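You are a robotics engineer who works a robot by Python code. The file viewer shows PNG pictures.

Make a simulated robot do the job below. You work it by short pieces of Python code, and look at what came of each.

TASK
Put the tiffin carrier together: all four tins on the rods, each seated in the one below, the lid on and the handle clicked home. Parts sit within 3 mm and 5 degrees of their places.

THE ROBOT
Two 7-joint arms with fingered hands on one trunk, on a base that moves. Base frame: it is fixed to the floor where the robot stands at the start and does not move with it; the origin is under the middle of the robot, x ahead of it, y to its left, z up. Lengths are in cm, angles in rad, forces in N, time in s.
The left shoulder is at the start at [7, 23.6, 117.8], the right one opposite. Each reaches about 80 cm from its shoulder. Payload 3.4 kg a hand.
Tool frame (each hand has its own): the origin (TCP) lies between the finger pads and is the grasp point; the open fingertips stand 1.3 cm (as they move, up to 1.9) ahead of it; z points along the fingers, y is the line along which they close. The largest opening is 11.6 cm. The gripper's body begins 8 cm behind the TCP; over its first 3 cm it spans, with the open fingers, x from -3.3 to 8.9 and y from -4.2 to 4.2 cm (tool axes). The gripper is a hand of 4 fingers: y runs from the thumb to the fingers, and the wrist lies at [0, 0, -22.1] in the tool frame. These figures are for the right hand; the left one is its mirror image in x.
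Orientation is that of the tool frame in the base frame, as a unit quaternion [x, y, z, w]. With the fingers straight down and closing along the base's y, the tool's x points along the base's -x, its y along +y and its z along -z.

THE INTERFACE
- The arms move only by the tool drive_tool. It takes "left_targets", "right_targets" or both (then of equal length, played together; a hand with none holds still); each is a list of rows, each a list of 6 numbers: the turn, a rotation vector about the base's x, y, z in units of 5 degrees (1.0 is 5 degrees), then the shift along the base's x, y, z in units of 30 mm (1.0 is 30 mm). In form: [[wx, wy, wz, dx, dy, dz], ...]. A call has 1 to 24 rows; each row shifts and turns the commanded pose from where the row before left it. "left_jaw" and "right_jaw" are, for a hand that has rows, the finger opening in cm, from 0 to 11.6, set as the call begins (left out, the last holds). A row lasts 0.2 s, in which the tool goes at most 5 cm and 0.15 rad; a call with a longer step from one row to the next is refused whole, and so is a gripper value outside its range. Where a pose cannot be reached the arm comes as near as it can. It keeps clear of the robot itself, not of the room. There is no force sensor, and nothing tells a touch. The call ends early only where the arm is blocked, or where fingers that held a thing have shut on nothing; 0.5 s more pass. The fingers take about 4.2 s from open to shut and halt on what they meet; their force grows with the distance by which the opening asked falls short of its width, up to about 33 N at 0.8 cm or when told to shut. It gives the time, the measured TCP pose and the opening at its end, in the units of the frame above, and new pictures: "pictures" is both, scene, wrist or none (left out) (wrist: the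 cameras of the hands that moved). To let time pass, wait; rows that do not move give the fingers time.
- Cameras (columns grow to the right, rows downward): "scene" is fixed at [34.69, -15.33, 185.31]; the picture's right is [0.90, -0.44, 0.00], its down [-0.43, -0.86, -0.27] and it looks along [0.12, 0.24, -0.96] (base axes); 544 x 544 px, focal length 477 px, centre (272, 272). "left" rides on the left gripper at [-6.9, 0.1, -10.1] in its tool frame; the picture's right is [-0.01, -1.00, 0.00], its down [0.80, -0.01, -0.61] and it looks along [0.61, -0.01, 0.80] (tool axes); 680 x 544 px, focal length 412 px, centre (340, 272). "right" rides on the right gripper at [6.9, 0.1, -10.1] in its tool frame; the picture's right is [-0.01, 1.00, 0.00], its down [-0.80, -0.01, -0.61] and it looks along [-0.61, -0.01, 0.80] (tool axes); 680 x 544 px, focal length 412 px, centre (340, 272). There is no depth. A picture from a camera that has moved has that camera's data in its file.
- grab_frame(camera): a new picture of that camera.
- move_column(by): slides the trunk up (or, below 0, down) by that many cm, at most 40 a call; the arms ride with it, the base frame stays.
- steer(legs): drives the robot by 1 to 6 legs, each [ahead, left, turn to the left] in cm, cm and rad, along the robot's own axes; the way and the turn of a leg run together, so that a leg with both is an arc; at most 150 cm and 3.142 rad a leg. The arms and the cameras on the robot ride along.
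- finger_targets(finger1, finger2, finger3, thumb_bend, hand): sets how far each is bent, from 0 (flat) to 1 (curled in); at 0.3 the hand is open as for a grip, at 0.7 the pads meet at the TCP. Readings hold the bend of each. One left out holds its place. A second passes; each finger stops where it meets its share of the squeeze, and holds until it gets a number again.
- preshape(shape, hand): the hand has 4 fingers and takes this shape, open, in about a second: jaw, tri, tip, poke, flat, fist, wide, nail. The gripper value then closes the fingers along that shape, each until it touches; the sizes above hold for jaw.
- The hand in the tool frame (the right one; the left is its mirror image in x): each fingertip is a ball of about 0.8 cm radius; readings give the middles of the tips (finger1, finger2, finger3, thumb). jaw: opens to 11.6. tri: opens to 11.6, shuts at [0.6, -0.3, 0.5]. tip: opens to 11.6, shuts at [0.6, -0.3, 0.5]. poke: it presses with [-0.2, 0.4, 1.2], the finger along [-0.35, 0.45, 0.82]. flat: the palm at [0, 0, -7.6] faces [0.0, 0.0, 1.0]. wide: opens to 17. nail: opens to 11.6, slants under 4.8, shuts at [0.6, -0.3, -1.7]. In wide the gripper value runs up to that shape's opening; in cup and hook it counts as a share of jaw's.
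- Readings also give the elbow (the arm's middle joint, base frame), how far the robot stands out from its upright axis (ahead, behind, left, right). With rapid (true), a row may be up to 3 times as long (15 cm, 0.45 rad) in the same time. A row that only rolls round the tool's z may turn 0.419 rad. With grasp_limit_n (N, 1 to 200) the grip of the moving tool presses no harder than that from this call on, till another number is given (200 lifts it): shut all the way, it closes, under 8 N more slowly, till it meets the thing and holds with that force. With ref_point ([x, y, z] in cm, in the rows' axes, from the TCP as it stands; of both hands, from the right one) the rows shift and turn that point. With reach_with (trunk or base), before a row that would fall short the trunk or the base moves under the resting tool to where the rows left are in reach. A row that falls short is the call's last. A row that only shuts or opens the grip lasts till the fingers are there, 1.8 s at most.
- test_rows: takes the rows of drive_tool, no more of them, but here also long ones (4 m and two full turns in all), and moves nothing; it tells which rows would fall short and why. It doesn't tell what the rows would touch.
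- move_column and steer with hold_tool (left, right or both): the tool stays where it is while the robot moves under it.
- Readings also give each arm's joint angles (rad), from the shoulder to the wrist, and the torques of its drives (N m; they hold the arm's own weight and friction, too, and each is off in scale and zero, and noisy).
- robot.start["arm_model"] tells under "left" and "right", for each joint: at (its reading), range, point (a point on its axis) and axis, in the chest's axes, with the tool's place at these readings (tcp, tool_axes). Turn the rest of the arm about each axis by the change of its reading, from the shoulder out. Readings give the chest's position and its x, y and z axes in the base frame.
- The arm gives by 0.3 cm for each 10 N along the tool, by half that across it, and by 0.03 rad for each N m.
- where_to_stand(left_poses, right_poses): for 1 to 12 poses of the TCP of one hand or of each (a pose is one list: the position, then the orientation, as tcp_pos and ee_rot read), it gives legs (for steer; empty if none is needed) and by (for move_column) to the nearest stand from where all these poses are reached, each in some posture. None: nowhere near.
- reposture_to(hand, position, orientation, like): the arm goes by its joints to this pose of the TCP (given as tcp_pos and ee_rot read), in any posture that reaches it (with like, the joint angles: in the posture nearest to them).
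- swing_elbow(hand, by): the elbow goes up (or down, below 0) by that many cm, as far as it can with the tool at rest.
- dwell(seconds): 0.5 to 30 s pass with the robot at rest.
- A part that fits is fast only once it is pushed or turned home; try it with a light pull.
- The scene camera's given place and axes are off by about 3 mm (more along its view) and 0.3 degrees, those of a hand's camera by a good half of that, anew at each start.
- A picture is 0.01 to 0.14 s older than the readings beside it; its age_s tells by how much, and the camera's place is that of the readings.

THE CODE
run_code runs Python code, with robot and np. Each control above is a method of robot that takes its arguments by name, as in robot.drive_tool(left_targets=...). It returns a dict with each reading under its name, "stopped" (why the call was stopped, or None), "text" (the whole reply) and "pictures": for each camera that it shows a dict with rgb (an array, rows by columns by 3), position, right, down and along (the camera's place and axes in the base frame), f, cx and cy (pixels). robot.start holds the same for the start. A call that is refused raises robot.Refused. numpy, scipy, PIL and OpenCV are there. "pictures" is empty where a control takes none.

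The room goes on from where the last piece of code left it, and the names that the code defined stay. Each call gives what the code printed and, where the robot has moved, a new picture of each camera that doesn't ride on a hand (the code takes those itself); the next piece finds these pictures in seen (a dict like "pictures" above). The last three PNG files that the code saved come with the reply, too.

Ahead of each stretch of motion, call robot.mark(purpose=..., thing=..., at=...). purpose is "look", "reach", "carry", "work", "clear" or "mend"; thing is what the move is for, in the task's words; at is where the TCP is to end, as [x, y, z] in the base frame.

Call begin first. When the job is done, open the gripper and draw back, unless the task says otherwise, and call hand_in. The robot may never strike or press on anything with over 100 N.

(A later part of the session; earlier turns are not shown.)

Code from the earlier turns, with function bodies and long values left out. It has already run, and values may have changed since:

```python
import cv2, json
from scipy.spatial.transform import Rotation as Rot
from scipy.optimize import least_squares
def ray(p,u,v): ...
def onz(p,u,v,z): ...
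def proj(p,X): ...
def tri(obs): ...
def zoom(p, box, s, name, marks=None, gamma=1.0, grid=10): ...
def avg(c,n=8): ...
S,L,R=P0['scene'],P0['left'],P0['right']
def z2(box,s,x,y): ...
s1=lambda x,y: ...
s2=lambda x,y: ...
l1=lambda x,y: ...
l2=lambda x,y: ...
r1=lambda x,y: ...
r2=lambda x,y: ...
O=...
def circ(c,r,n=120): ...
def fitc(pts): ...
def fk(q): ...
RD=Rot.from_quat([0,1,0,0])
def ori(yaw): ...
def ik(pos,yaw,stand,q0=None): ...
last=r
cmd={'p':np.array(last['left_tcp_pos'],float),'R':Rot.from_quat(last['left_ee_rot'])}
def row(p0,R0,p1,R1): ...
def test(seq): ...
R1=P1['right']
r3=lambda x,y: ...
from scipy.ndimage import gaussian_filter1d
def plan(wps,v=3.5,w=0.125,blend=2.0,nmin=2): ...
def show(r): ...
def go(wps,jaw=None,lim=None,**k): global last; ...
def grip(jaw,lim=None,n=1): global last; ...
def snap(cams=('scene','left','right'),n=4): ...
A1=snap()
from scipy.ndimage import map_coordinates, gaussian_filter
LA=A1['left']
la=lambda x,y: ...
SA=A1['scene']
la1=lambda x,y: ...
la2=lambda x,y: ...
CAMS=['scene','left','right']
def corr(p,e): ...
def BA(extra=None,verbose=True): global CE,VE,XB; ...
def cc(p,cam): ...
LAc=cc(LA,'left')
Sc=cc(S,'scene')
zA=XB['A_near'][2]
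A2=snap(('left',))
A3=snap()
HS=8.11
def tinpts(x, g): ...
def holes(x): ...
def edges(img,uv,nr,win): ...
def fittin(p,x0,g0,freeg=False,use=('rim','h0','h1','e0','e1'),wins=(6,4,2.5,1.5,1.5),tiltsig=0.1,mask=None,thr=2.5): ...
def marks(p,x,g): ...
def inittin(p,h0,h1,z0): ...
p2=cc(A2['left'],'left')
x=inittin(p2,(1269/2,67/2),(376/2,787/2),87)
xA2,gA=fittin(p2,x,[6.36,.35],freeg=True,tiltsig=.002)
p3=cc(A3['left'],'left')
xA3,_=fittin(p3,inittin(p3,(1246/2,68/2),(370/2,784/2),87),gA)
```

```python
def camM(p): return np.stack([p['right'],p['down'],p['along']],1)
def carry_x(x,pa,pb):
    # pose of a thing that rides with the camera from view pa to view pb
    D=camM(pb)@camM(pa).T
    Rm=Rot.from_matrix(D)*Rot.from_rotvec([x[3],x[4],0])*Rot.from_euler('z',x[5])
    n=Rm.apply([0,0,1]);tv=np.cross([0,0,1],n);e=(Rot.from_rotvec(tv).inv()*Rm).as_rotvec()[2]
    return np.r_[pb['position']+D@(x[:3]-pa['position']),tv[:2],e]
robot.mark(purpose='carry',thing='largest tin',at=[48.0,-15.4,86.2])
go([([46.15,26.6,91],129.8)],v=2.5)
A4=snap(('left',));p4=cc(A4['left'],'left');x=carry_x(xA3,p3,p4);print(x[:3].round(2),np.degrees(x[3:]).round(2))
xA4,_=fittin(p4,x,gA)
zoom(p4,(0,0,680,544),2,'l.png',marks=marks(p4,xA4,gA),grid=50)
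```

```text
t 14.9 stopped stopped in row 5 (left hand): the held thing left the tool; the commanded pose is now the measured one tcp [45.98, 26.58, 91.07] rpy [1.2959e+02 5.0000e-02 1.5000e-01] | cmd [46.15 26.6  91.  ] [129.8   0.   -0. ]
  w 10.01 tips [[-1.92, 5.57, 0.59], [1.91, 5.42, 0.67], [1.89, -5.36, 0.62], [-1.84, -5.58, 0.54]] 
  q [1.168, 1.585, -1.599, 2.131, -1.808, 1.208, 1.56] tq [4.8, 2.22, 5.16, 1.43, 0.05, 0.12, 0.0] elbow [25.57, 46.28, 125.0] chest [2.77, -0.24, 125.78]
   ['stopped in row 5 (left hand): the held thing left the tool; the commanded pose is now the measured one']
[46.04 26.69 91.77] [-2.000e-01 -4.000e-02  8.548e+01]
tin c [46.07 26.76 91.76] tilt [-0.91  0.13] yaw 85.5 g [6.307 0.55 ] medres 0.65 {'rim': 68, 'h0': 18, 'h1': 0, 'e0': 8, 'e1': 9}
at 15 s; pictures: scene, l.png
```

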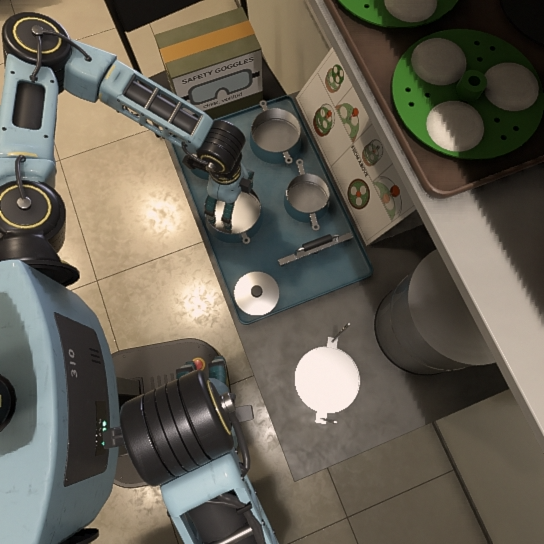

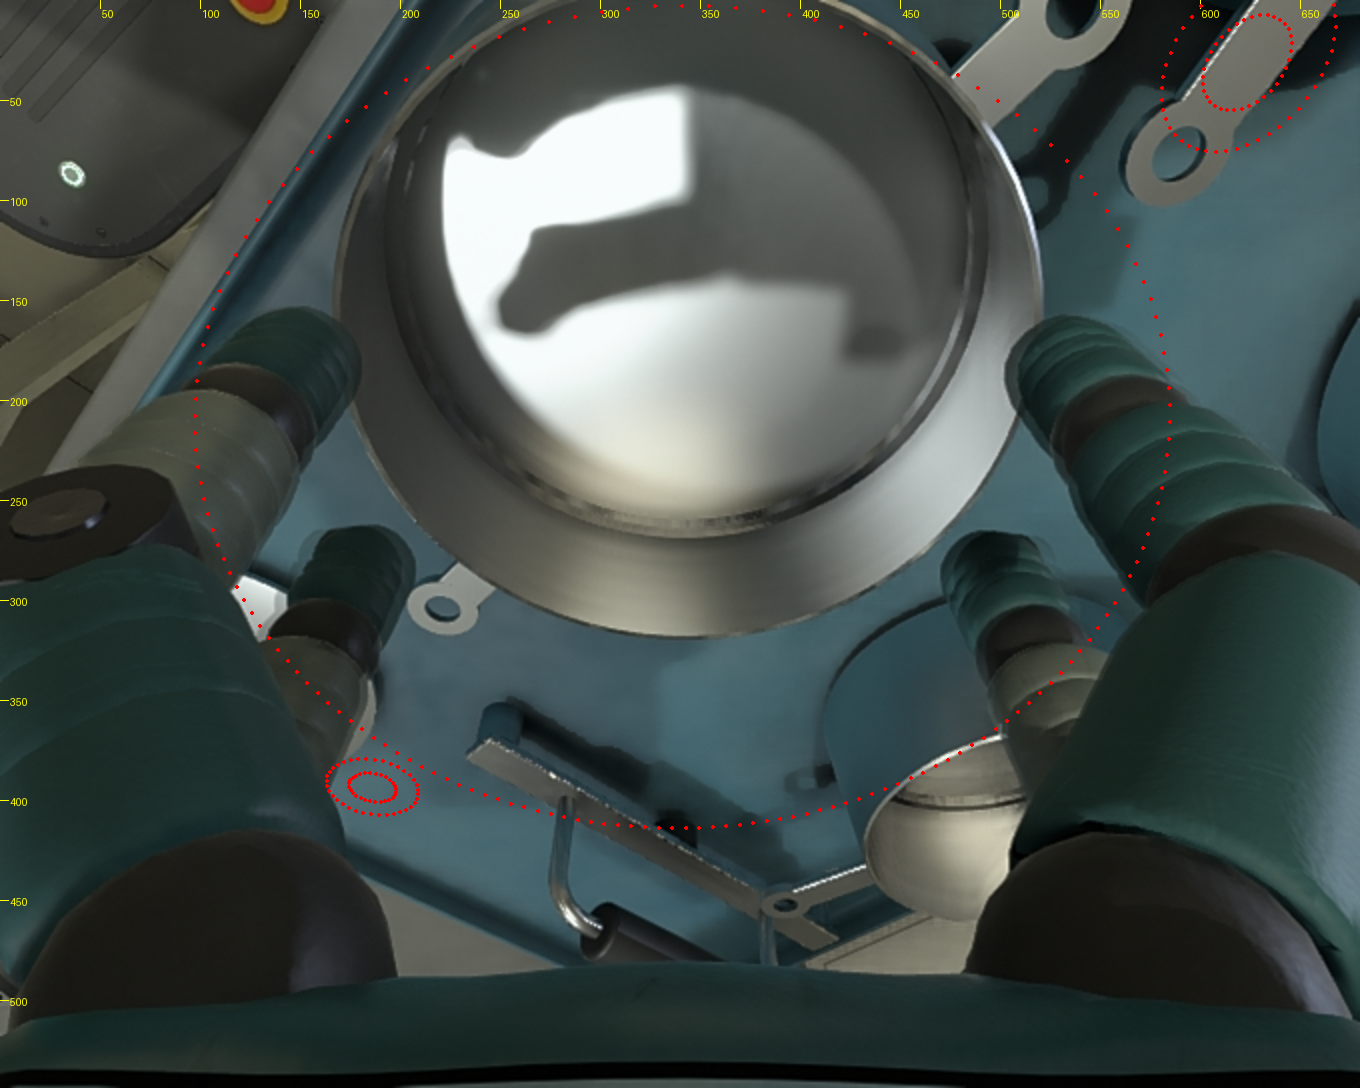

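```python
cmd['p']=np.array(last['left_tcp_pos'],float);cmd['R']=Rot.from_quat(last['left_ee_rot'])
A4=snap();p4=cc(A4['left'],'left')
xA4,_=fittin(p4,xA3,gA,tiltsig=.003)
xA4,_=fittin(p4,xA4,gA,tiltsig=.003,freeg=True)
zoom(p4,(0,0,680,544),2,'l.png',marks=marks(p4,xA4,gA),grid=50)
def intool(p,pos,quat):
    Ri=Rot.from_quat(quat).inv();q=dict(p);q['position']=Ri.apply(p['position']-np.array(pos))
    for k in ('right','down','along'): q[k]=Ri.apply(p[k])
    return q
t0=intool(Sc,robot.start['left_tcp_pos'],robot.start['left_ee_rot']);t1=intool(Sc,A1['r']['left_tcp_pos'],A1['r']['left_ee_rot'])
print('thumb box',tri([(t0,218.5,113),(t1,244.3,180)]))
print('outer',tri([(t0,213,115),(t1,247,183)]))
```

```text
tin c [46.08 26.88 86.93] tilt [-0.18  1.03] yaw 86.25 g [6.307 0.55 ] medres 0.4 {'rim': 139, 'h0': 18, 'h1': 28, 'e0': 11, 'e1': 27}
tin c [46.07 26.87 86.98] tilt [0.04 0.57] yaw 86.38 g [6.309 0.441] medres 0.25 {'rim': 137, 'h0': 18, 'h1': 28, 'e0': 11, 'e1': 27}
thumb box (array([  3.96584774,  -0.0207788 , -10.87349039]), [array([-0.6,  0.4]), array([-0.6, -0.3])])
outer (array([  4.7276707 ,   0.20444901, -10.6446303 ]), [array([-0.2,  0.1]), array([-0.1, -0.1])])
at 15 s; pictures: l.png
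```

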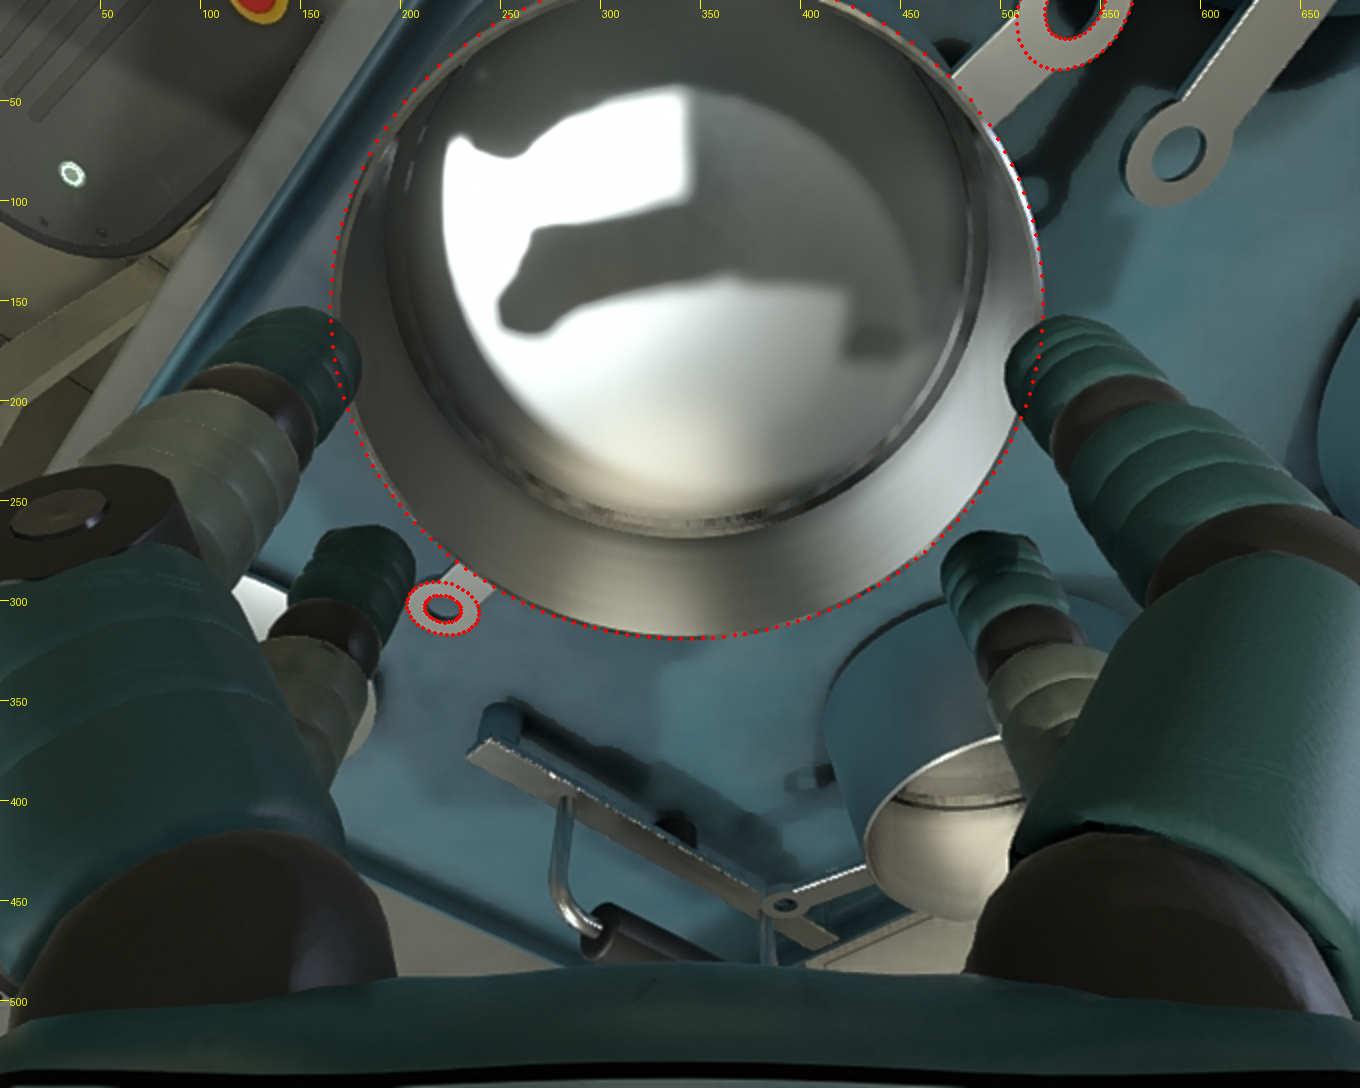

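```python
def pinch(c,ear,rr,al=25):
    ro=rr+.16;m=(np.sqrt((ro+.8)**2-1.9**2)+np.sqrt((ro-.92)**2-1.9**2))/2
    yaw=ear+al;a=np.radians(yaw+90)
    return np.array([c[0]+m*np.cos(a),c[1]+m*np.sin(a)]),yaw
xy,yw=pinch([46.08,26.86],86.3,6.31);print(xy,yw)
robot.mark(purpose='mend',thing='largest tin',at=[*xy,86.0])
go([([*xy,90.5],yw),([*xy,86.0],yw)],jaw=3.0,v=1.8,blend=1)
A5=snap()
p5=cc(A5['left'],'left')
zoom(p5,(0,0,680,544),2,'l.png',marks=marks(p5,xA4,[6.31,.48]),grid=50)
```

```text
[40.38178978 24.63836067] 111.3
t 17.2 stopped None tcp [40.42, 24.52, 85.91] rpy [111.44  -0.13   0.19] | cmd [40.38 24.64 86.  ] [111.3   0.   -0. ]
  w 2.96 tips [[-1.86, 2.34, 0.48], [1.94, 2.25, 0.56], [1.89, -2.18, 0.45], [-1.89, -2.33, 0.41]] 
  q [1.025, 1.566, -1.691, 2.243, -2.033, 1.068, 1.45] tq [3.05, 3.75, 3.83, 2.36, -0.07, -0.01, 0.02] elbow [25.42, 46.19, 123.92] chest [2.75, -0.25, 125.78]
at 17 s; pictures: scene, l.png
```

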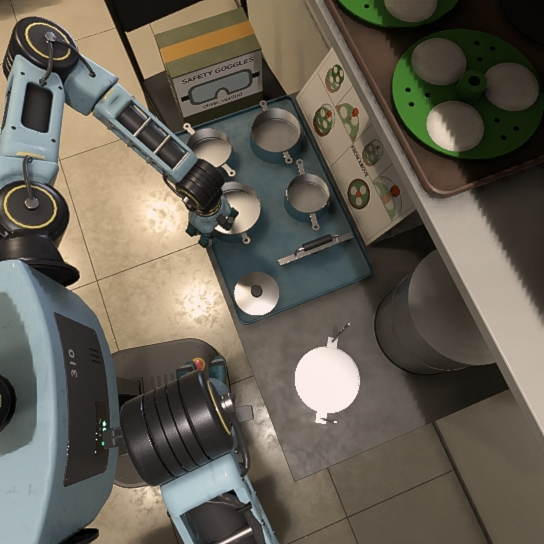

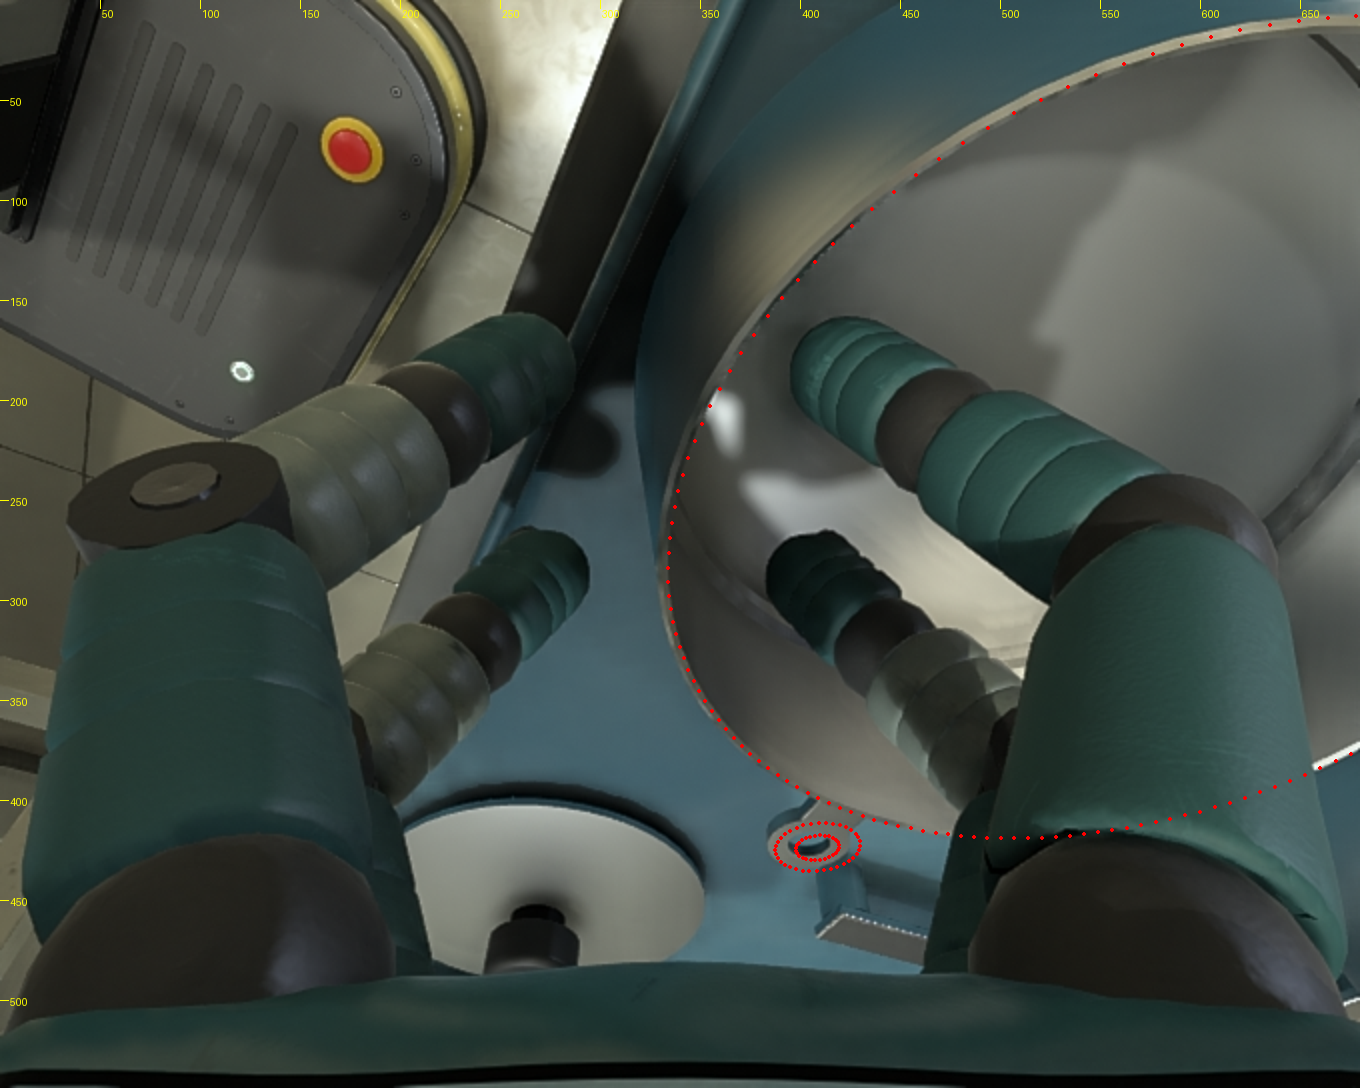

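```python
def fmask(k,uv):
    u,v=uv.T
    return ~((u>440)&(u<655)&(v>250))&(v<476)
xA5,gA5=fittin(p5,xA4,[6.31,.5],freeg=True,tiltsig=.002,mask=fmask)
grip(0,lim=200,n=3)
A6=snap(('left',));p6=cc(A6['left'],'left');xA6,_=fittin(p6,xA5,gA5,mask=fmask,wins=(10,6,4,2.5,1.5,1.5))
zoom(p6,(0,0,680,544),2,'l.png',marks=marks(p6,xA6,gA5),grid=50)
robot.mark(purpose='carry',thing='largest tin',at=[42.0,-14.2,86.2])
go([(cmd['p']+[0,-.1,3.5],yw)],v=2)
A7=snap(('left',));p7=cc(A7['left'],'left');x=carry_x(xA6,p6,p7);print(x[:3].round(2),np.degrees(x[3:]).round(2))
xA7,_=fittin(p7,x,gA5,mask=fmask,wins=(10,6,4,2.5,1.5,1.5))
zoom(p7,(0,0,680,544),2,'l2.png',marks=marks(p7,xA7,gA5),grid=50)
```

```text
tin c [46.89 26.45 86.68] tilt [-0.16 -0.19] yaw 80.68 g [ 6.96  -0.227] medres 0.24 {'rim': 67, 'h0': 0, 'h1': 28, 'e0': 0, 'e1': 27}
t 19.4 stopped None tcp [40.44, 24.64, 85.76] rpy [ 1.1135e+02  1.6000e-01 -3.0000e-02] | cmd [40.38 24.64 86.  ] [111.3   0.   -0. ]
  w 0.03 tips [[-1.92, 0.68, 0.37], [1.89, 0.64, 0.49], [1.86, -0.55, 0.41], [-1.81, -0.61, 0.33]] 
  q [1.023, 1.567, -1.691, 2.239, -2.026, 1.065, 1.443] tq [3.58, 3.95, 4.22, 2.19, -0.04, 0.11, -0.03] elbow [25.42, 46.19, 123.92] chest [2.77, -0.23, 125.78]
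tin c [47.01 26.43 86.66] tilt [-0.56 -0.88] yaw 78.24 g [ 6.96  -0.227] medres 0.27 {'rim': 68, 'h0': 0, 'h1': 19, 'e0': 0, 'e1': 12}
t 20.7 stopped None tcp [40.29, 24.56, 89.43] rpy [ 1.1135e+02  3.2000e-01 -6.0000e-02] | cmd [40.38 24.54 89.5 ] [111.3   0.   -0. ]
  w 0.03 tips [[-1.92, 0.68, 0.37], [1.89, 0.64, 0.49], [1.86, -0.55, 0.41], [-1.81, -0.61, 0.33]] 
  q [1.066, 1.641, -1.625, 2.321, -1.946, 1.15, 1.412] tq [4.23, 3.72, 5.09, 2.41, -0.04, 0.1, -0.02] elbow [24.19, 46.71, 125.2] chest [2.78, -0.23, 125.78]
[46.97 26.42 90.23] [-0.52 -0.78 78.23]
tin c [47.   26.37 90.21] tilt [-0.21  1.05] yaw 78.04 g [ 6.96  -0.227] medres 0.21 {'rim': 71, 'h0': 0, 'h1': 20, 'e0': 0, 'e1': 13}
at 21 s; pictures: scene, l.png, l2.png
```

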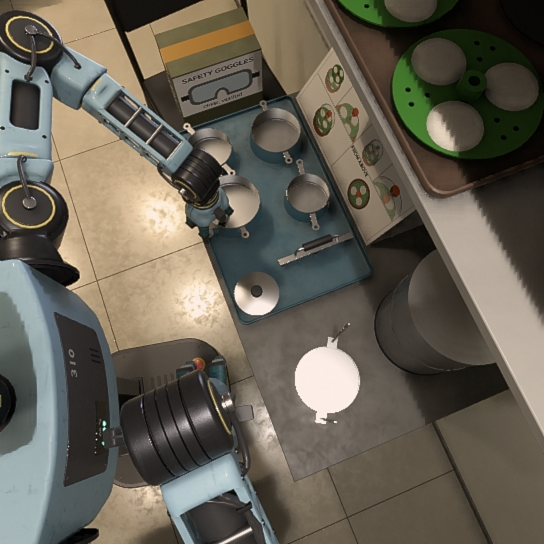

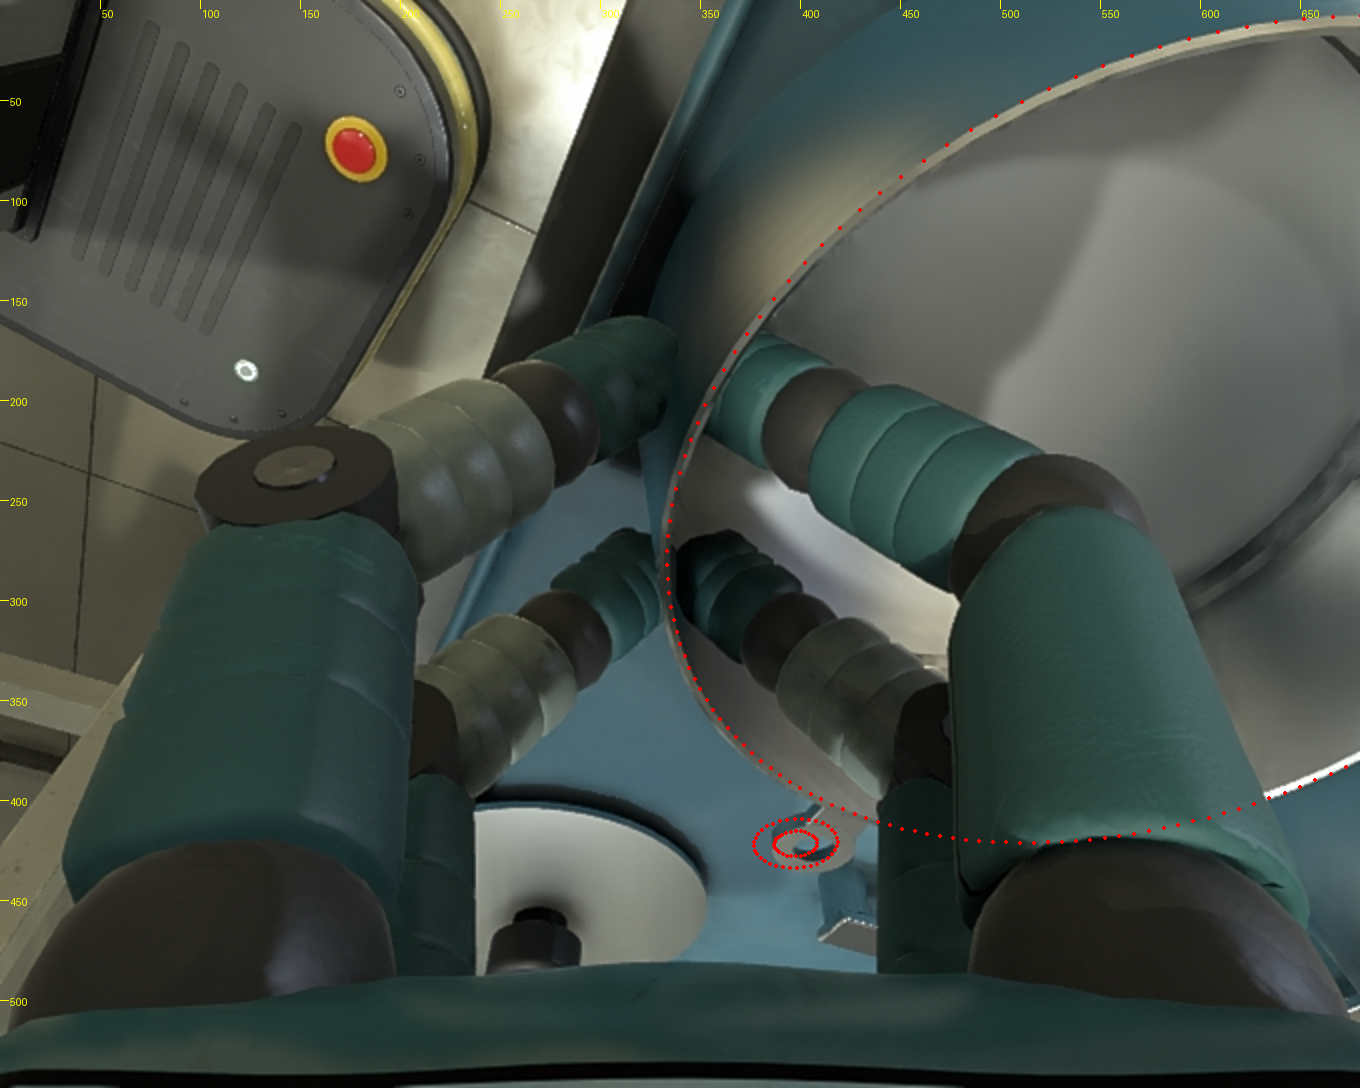

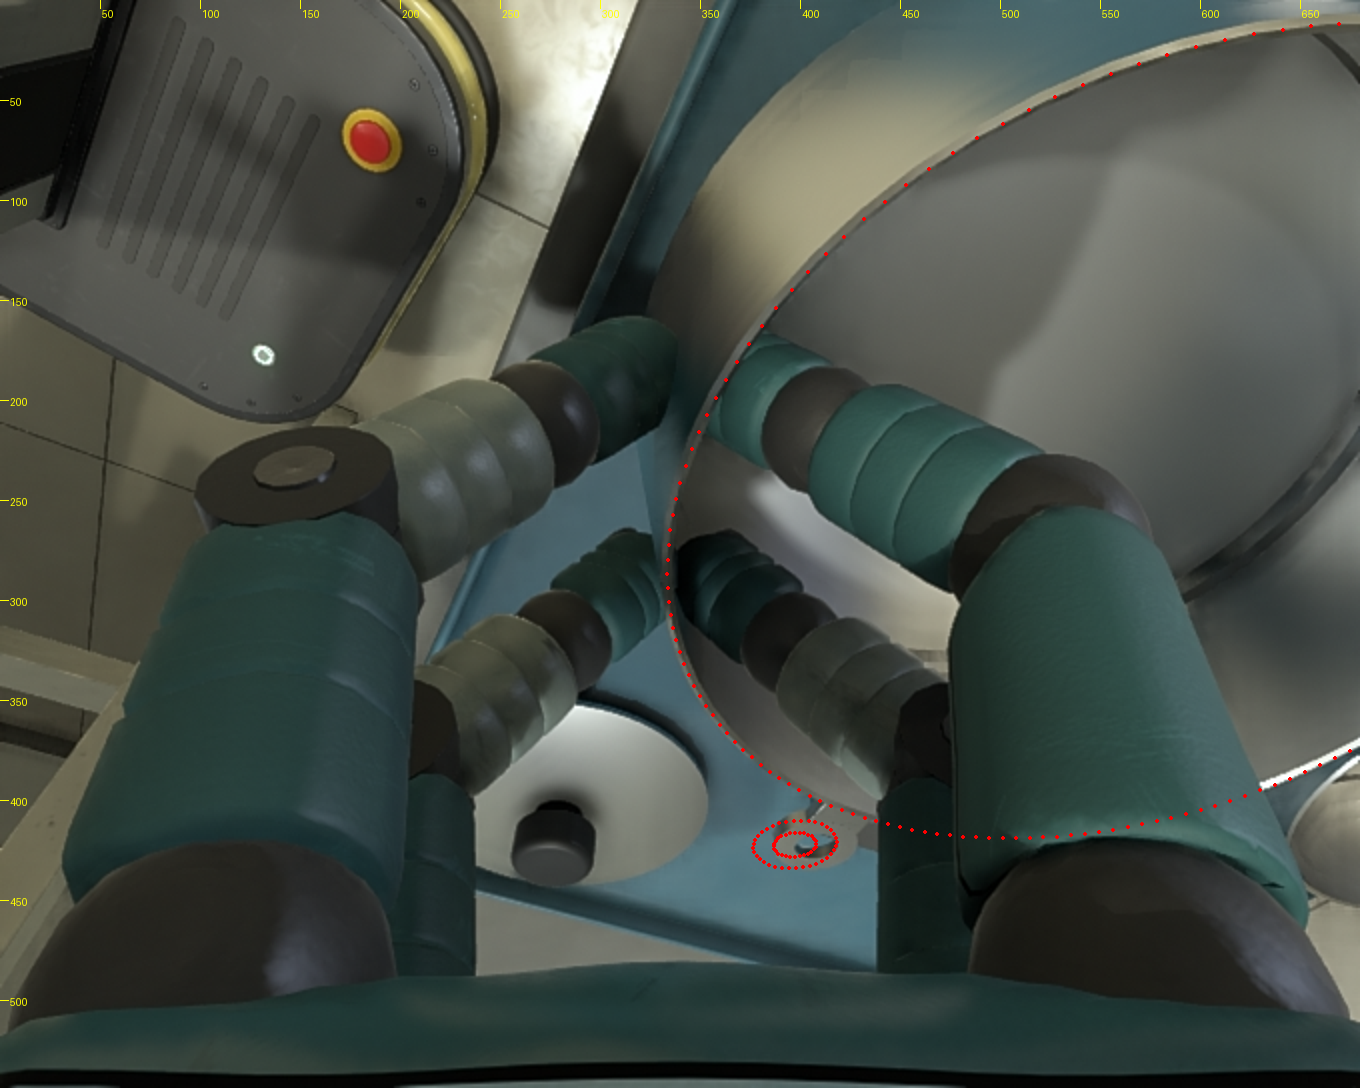

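```python
TW=0.12
def tinpts(x,g):
    Rm=Rot.from_rotvec([x[3],x[4],0])*Rot.from_euler('z',x[5])
    parts={'rim':circ([0,0,g[1]],g[0],240),'rin':circ([0,0,g[1]],g[0]-TW,240),'h0':circ([HS,0,0],.42,36),'h1':circ([-HS,0,0],.42,28),'e0':circ([HS,0,0],.82,48),'e1':circ([-HS,0,0],.82,36)}
    return {k:Rm.apply(v)+x[:3] for k,v in parts.items()}
ALL=('rim','rin','h0','h1','e0','e1')
def gradimg(p,s=0.8):
    a=np.sqrt(p['rgb'])*16
    return np.stack([gaussian_filter(a,(s,s,0),order=(0,1,0)),gaussian_filter(a,(s,s,0),order=(1,0,0))],0)
def score(p,G,x,g,mask,use=ALL):
    tot=0;H,W=p['rgb'].shape[:2]
    for k,X in tinpts(x,g).items():
        if k not in use: continue
        uv=proj(p,X);tg=np.roll(uv,-1,0)-np.roll(uv,1,0);tg/=np.linalg.norm(tg,axis=1)[:,None];nr=np.c_[tg[:,1],-tg[:,0]]
        ok=mask[k]
        if not ok.any(): continue
        m=(uv[ok]-.5).astype(np.float32)
        gx=cv2.remap(G[0],m[None,:,0],m[None,:,1],cv2.INTER_LINEAR)[0];gy=cv2.remap(G[1],m[None,:,0],m[None,:,1],cv2.INTER_LINEAR)[0]
        v=np.linalg.norm(gx*nr[ok,:1]+gy*nr[ok,1:],axis=1);tot+=np.sqrt(v+1).sum()
    return tot
def mkmask(p,x,g,fm=None):
    H,W=p['rgb'].shape[:2];M={}
    for k,X in tinpts(x,g).items():
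        uv=proj(p,X);ok=(uv[:,0]>6)&(uv[:,0]<W-10)&(uv[:,1]>5)&(uv[:,1]<H-6);a=np.linspace(0,2*np.pi,len(X),endpoint=False)
        if k=='e0': ok&=np.cos(a)>-.65
        if k=='e1': ok&=np.cos(a)<.65
        if fm is not None: ok&=fm(k,uv)
        M[k]=ok
    return M
def cem(fun,x0,sig,it=30,n=120,seed=0):
    rng=np.random.default_rng(seed);mu=np.array(x0,float);C=np.diag(np.array(sig,float)**2);best=(fun(mu),mu)
    for i in range(it):
        Xs=rng.multivariate_normal(mu,C,n);sc=np.array([fun(x) for x in Xs]);o=np.argsort(-sc)[:n//6]
        if sc[o[0]]>best[0]: best=(sc[o[0]],Xs[o[0]])
        d=Xs[o]-mu;C=.4*C+.6*d.T@d/len(o);mu=Xs[o].mean(0)
    return best
def fit2(p,x0,g,fm=fmask,sig=(.08,.08,.08,.012,.012,.012),seeds=2):
    G=gradimg(p).astype(np.float32);M=mkmask(p,x0,g,fm);sig=np.array(sig)
    rs=[cem(lambda x:score(p,G,x,g,M)-.5*(((x-x0)/sig)**2).sum(),x0,sig,seed=s) for s in range(seeds)]
    for sc,x in rs: print('  sc %.1f'%sc,'c',x[:3].round(2),'tilt',np.degrees(x[3:5]).round(2),'yaw',np.degrees(x[5]).round(2),'holes',holes(x).round(2).tolist())
    return max(rs,key=lambda a:a[0])[1]
G=gradimg(p2).astype(np.float32);M=mkmask(p2,xA2,gA)
for TW in (.08,.1,.12,.14):
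    sc,y=cem(lambda y:score(p2,G,y[:6],y[6:],M),np.r_[xA2,gA],[.02]*3+[.003]*3+[.03,.03]);print(TW,round(sc,1),y.round(3))
```

```text
0.08 2880.0 [ 4.6092e+01  2.6864e+01  8.6968e+01 -3.0000e-03 -4.0000e-03  1.4900e+00
  6.3050e+00  5.8400e-01]
0.1 2841.0 [ 4.6128e+01  2.6904e+01  8.6922e+01 -1.0000e-02  3.0000e-03  1.4870e+00
  6.2830e+00  5.9800e-01]
0.12 2851.5 [ 4.6096e+01  2.6867e+01  8.6965e+01 -3.0000e-03 -3.0000e-03  1.4900e+00
  6.2920e+00  5.5700e-01]
0.14 3029.8 [ 4.6094e+01  2.6863e+01  8.6969e+01 -2.0000e-03 -4.0000e-03  1.4910e+00
  6.3020e+00  5.4600e-01]
at 21 s; pictures: none, as the robot has not moved
```

```python
np.set_printoptions(suppress=True,linewidth=200)
for TW in (.14,.15,.16,.17):
    sc,y=cem(lambda y:score(p2,G,y[:6],y[6:],M),np.r_[xA2,gA],[.02]*3+[.003]*3+[.03,.03]);print(TW,round(sc,1),y.round(3))
TW=.15;gA=np.array([6.305,.55])
xA5=fit2(p5,np.r_[46.08,26.86,86.93,0,0,np.radians(86.3)],gA,sig=(.08,.08,.08,.004,.004,.006))
xA6=fit2(p6,xA5,gA)
xA7=fit2(p7,carry_x(xA6,p6,p7),gA,sig=(.08,.08,.12,.015,.015,.012))
zoom(p7,(300,0,680,480),3,'l2.png',marks=marks(p7,xA7,gA),grid=50)
```

```text
0.14 3029.8 [46.094 26.863 86.969 -0.002 -0.004  1.491  6.302  0.546]
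0.15 3050.2 [46.092 26.864 86.969 -0.003 -0.005  1.49   6.306  0.546]
0.16 3022.0 [46.092 26.862 86.971 -0.002 -0.005  1.491  6.312  0.542]
0.17 2949.4 [46.092 26.864 86.967 -0.003 -0.005  1.49   6.316  0.545]
  sc 1079.6 c [45.92 26.83 86.9 ] tilt [ 0.03 -0.09] yaw 86.45 holes [[46.42, 34.92, 86.9], [45.42, 18.73, 86.89]]
  sc 1079.6 c [45.92 26.83 86.9 ] tilt [ 0.03 -0.1 ] yaw 86.47 holes [[46.42, 34.92, 86.9], [45.42, 18.73, 86.89]]
  sc 1129.2 c [46.04 26.85 86.92] tilt [-0.06 -0.12] yaw 86.86 holes [[46.49, 34.95, 86.91], [45.6, 18.75, 86.93]]
  sc 1129.1 c [46.04 26.85 86.92] tilt [-0.05 -0.13] yaw 86.86 holes [[46.49, 34.95, 86.91], [45.6, 18.75, 86.92]]
  sc 1030.9 c [46.02 26.87 90.41] tilt [-0.08  1.11] yaw 87.03 holes [[46.44, 34.97, 90.39], [45.6, 18.77, 90.43]]
  sc 1030.9 c [46.02 26.87 90.41] tilt [-0.06  1.11] yaw 87.03 holes [[46.44, 34.97, 90.39], [45.6, 18.77, 90.43]]
at 21 s; pictures: l2.png
```

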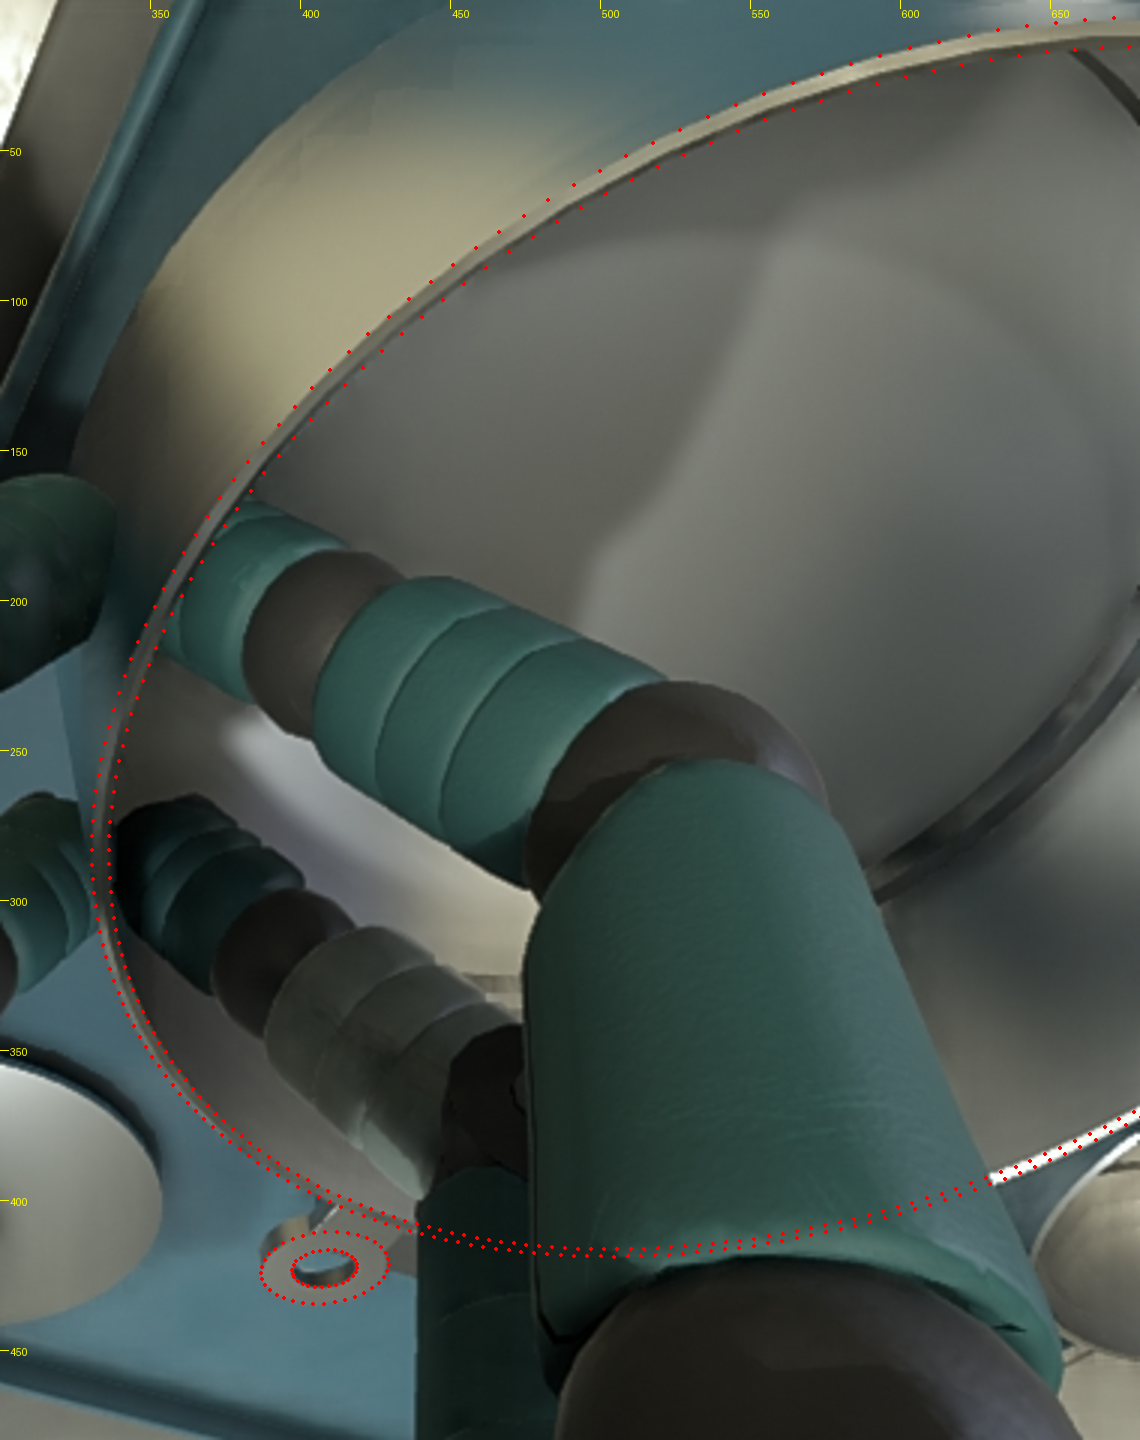

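```python
def xR(x): return Rot.from_rotvec([x[3],x[4],0])*Rot.from_euler('z',x[5])
def handfor(x,c0,target,yaw):
    D=Rot.from_euler('z',yaw,degrees=True)*xR(x).inv()
    return np.array(target)+D.apply(c0['p']-x[:3]),D*c0['R']
def testp(wps):
    p,Rr=cmd['p'],cmd['R'];rows=[]
    for p1,y in wps:
        y=y if isinstance(y,Rot) else ori(y);rows.append(row(p,Rr,p1,y));p,Rr=np.array(p1,float),y
    t=robot.test_rows(left_targets=rows)['text'];print(t.split('\nleft fingertips')[0]);return t.startswith('every row')
rodL,rodR=XB['rodLtip'],XB['rodRtip'];CC=(rodL+rodR)/2;CY=np.degrees(np.arctan2(*(rodL-rodR)[1::-1]));print(CC,CY)
Z=np.array([0,0,1.])
ph,Rh=handfor(xA7,A7['cmd'],CC+1.2*Z,CY);print(ph,(Rh*RD.inv()).as_euler('zyx',degrees=True))
wps=[([41,19,99],104),([42,2,110],85),(ph+5.4*Z,Rh),(ph,Rh)]
if testp(wps+[(ph-19*Z,Rh)]):
    robot.mark(purpose='carry',thing='largest tin',at=list(ph-18.6*Z))
    go(wps,blend=1.2)
    A8=snap();p8=cc(A8['left'],'left');x=carry_x(xA7,p7,p8);xA8=fit2(p8,x,gA)
    zoom(p8,(0,0,680,544),2,'l.png',grid=50)
    zoom(A8['scene'],(290,300,400,440),10,'s.png')
    zoom(A8['right'],(270,220,480,360),7,'r.png')
```

```text
[ 47.98377971 -15.4249253  104.34024938] 53.371589086266354
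[ 42.01621704 -14.25413399 104.51948375] [77.63611434 -0.95856456 -0.56493102]
every row is in reach
t 25.5 stopped None tcp [41.92, -14.49, 104.19] rpy [77.66 -1.   -0.52] | cmd [ 42.02 -14.25 104.52] [77.64 -0.96 -0.56]
  w 0.04 tips [[-1.92, 0.68, 0.37], [1.89, 0.64, 0.49], [1.86, -0.55, 0.41], [-1.93, -0.61, 0.27]] 
  q [1.496, 0.227, -1.471, 1.672, -1.656, 1.653, 1.501] tq [11.86, -0.74, 6.68, 1.21, -0.13, 0.01, -0.01] elbow [43.25, 16.37, 123.69] chest [2.9, -0.49, 125.71]
  sc 1223.9 c [ 47.98 -15.75 105.22] tilt [-0.21  0.41] yaw 52.88 holes [[52.87, -9.29, 105.16], [43.08, -22.22, 105.28]]
  sc 1224.0 c [ 47.98 -15.75 105.22] tilt [-0.21  0.43] yaw 52.88 holes [[52.87, -9.29, 105.16], [43.08, -22.22, 105.28]]
at 25 s; pictures: scene, l.png, s.png, r.png
```

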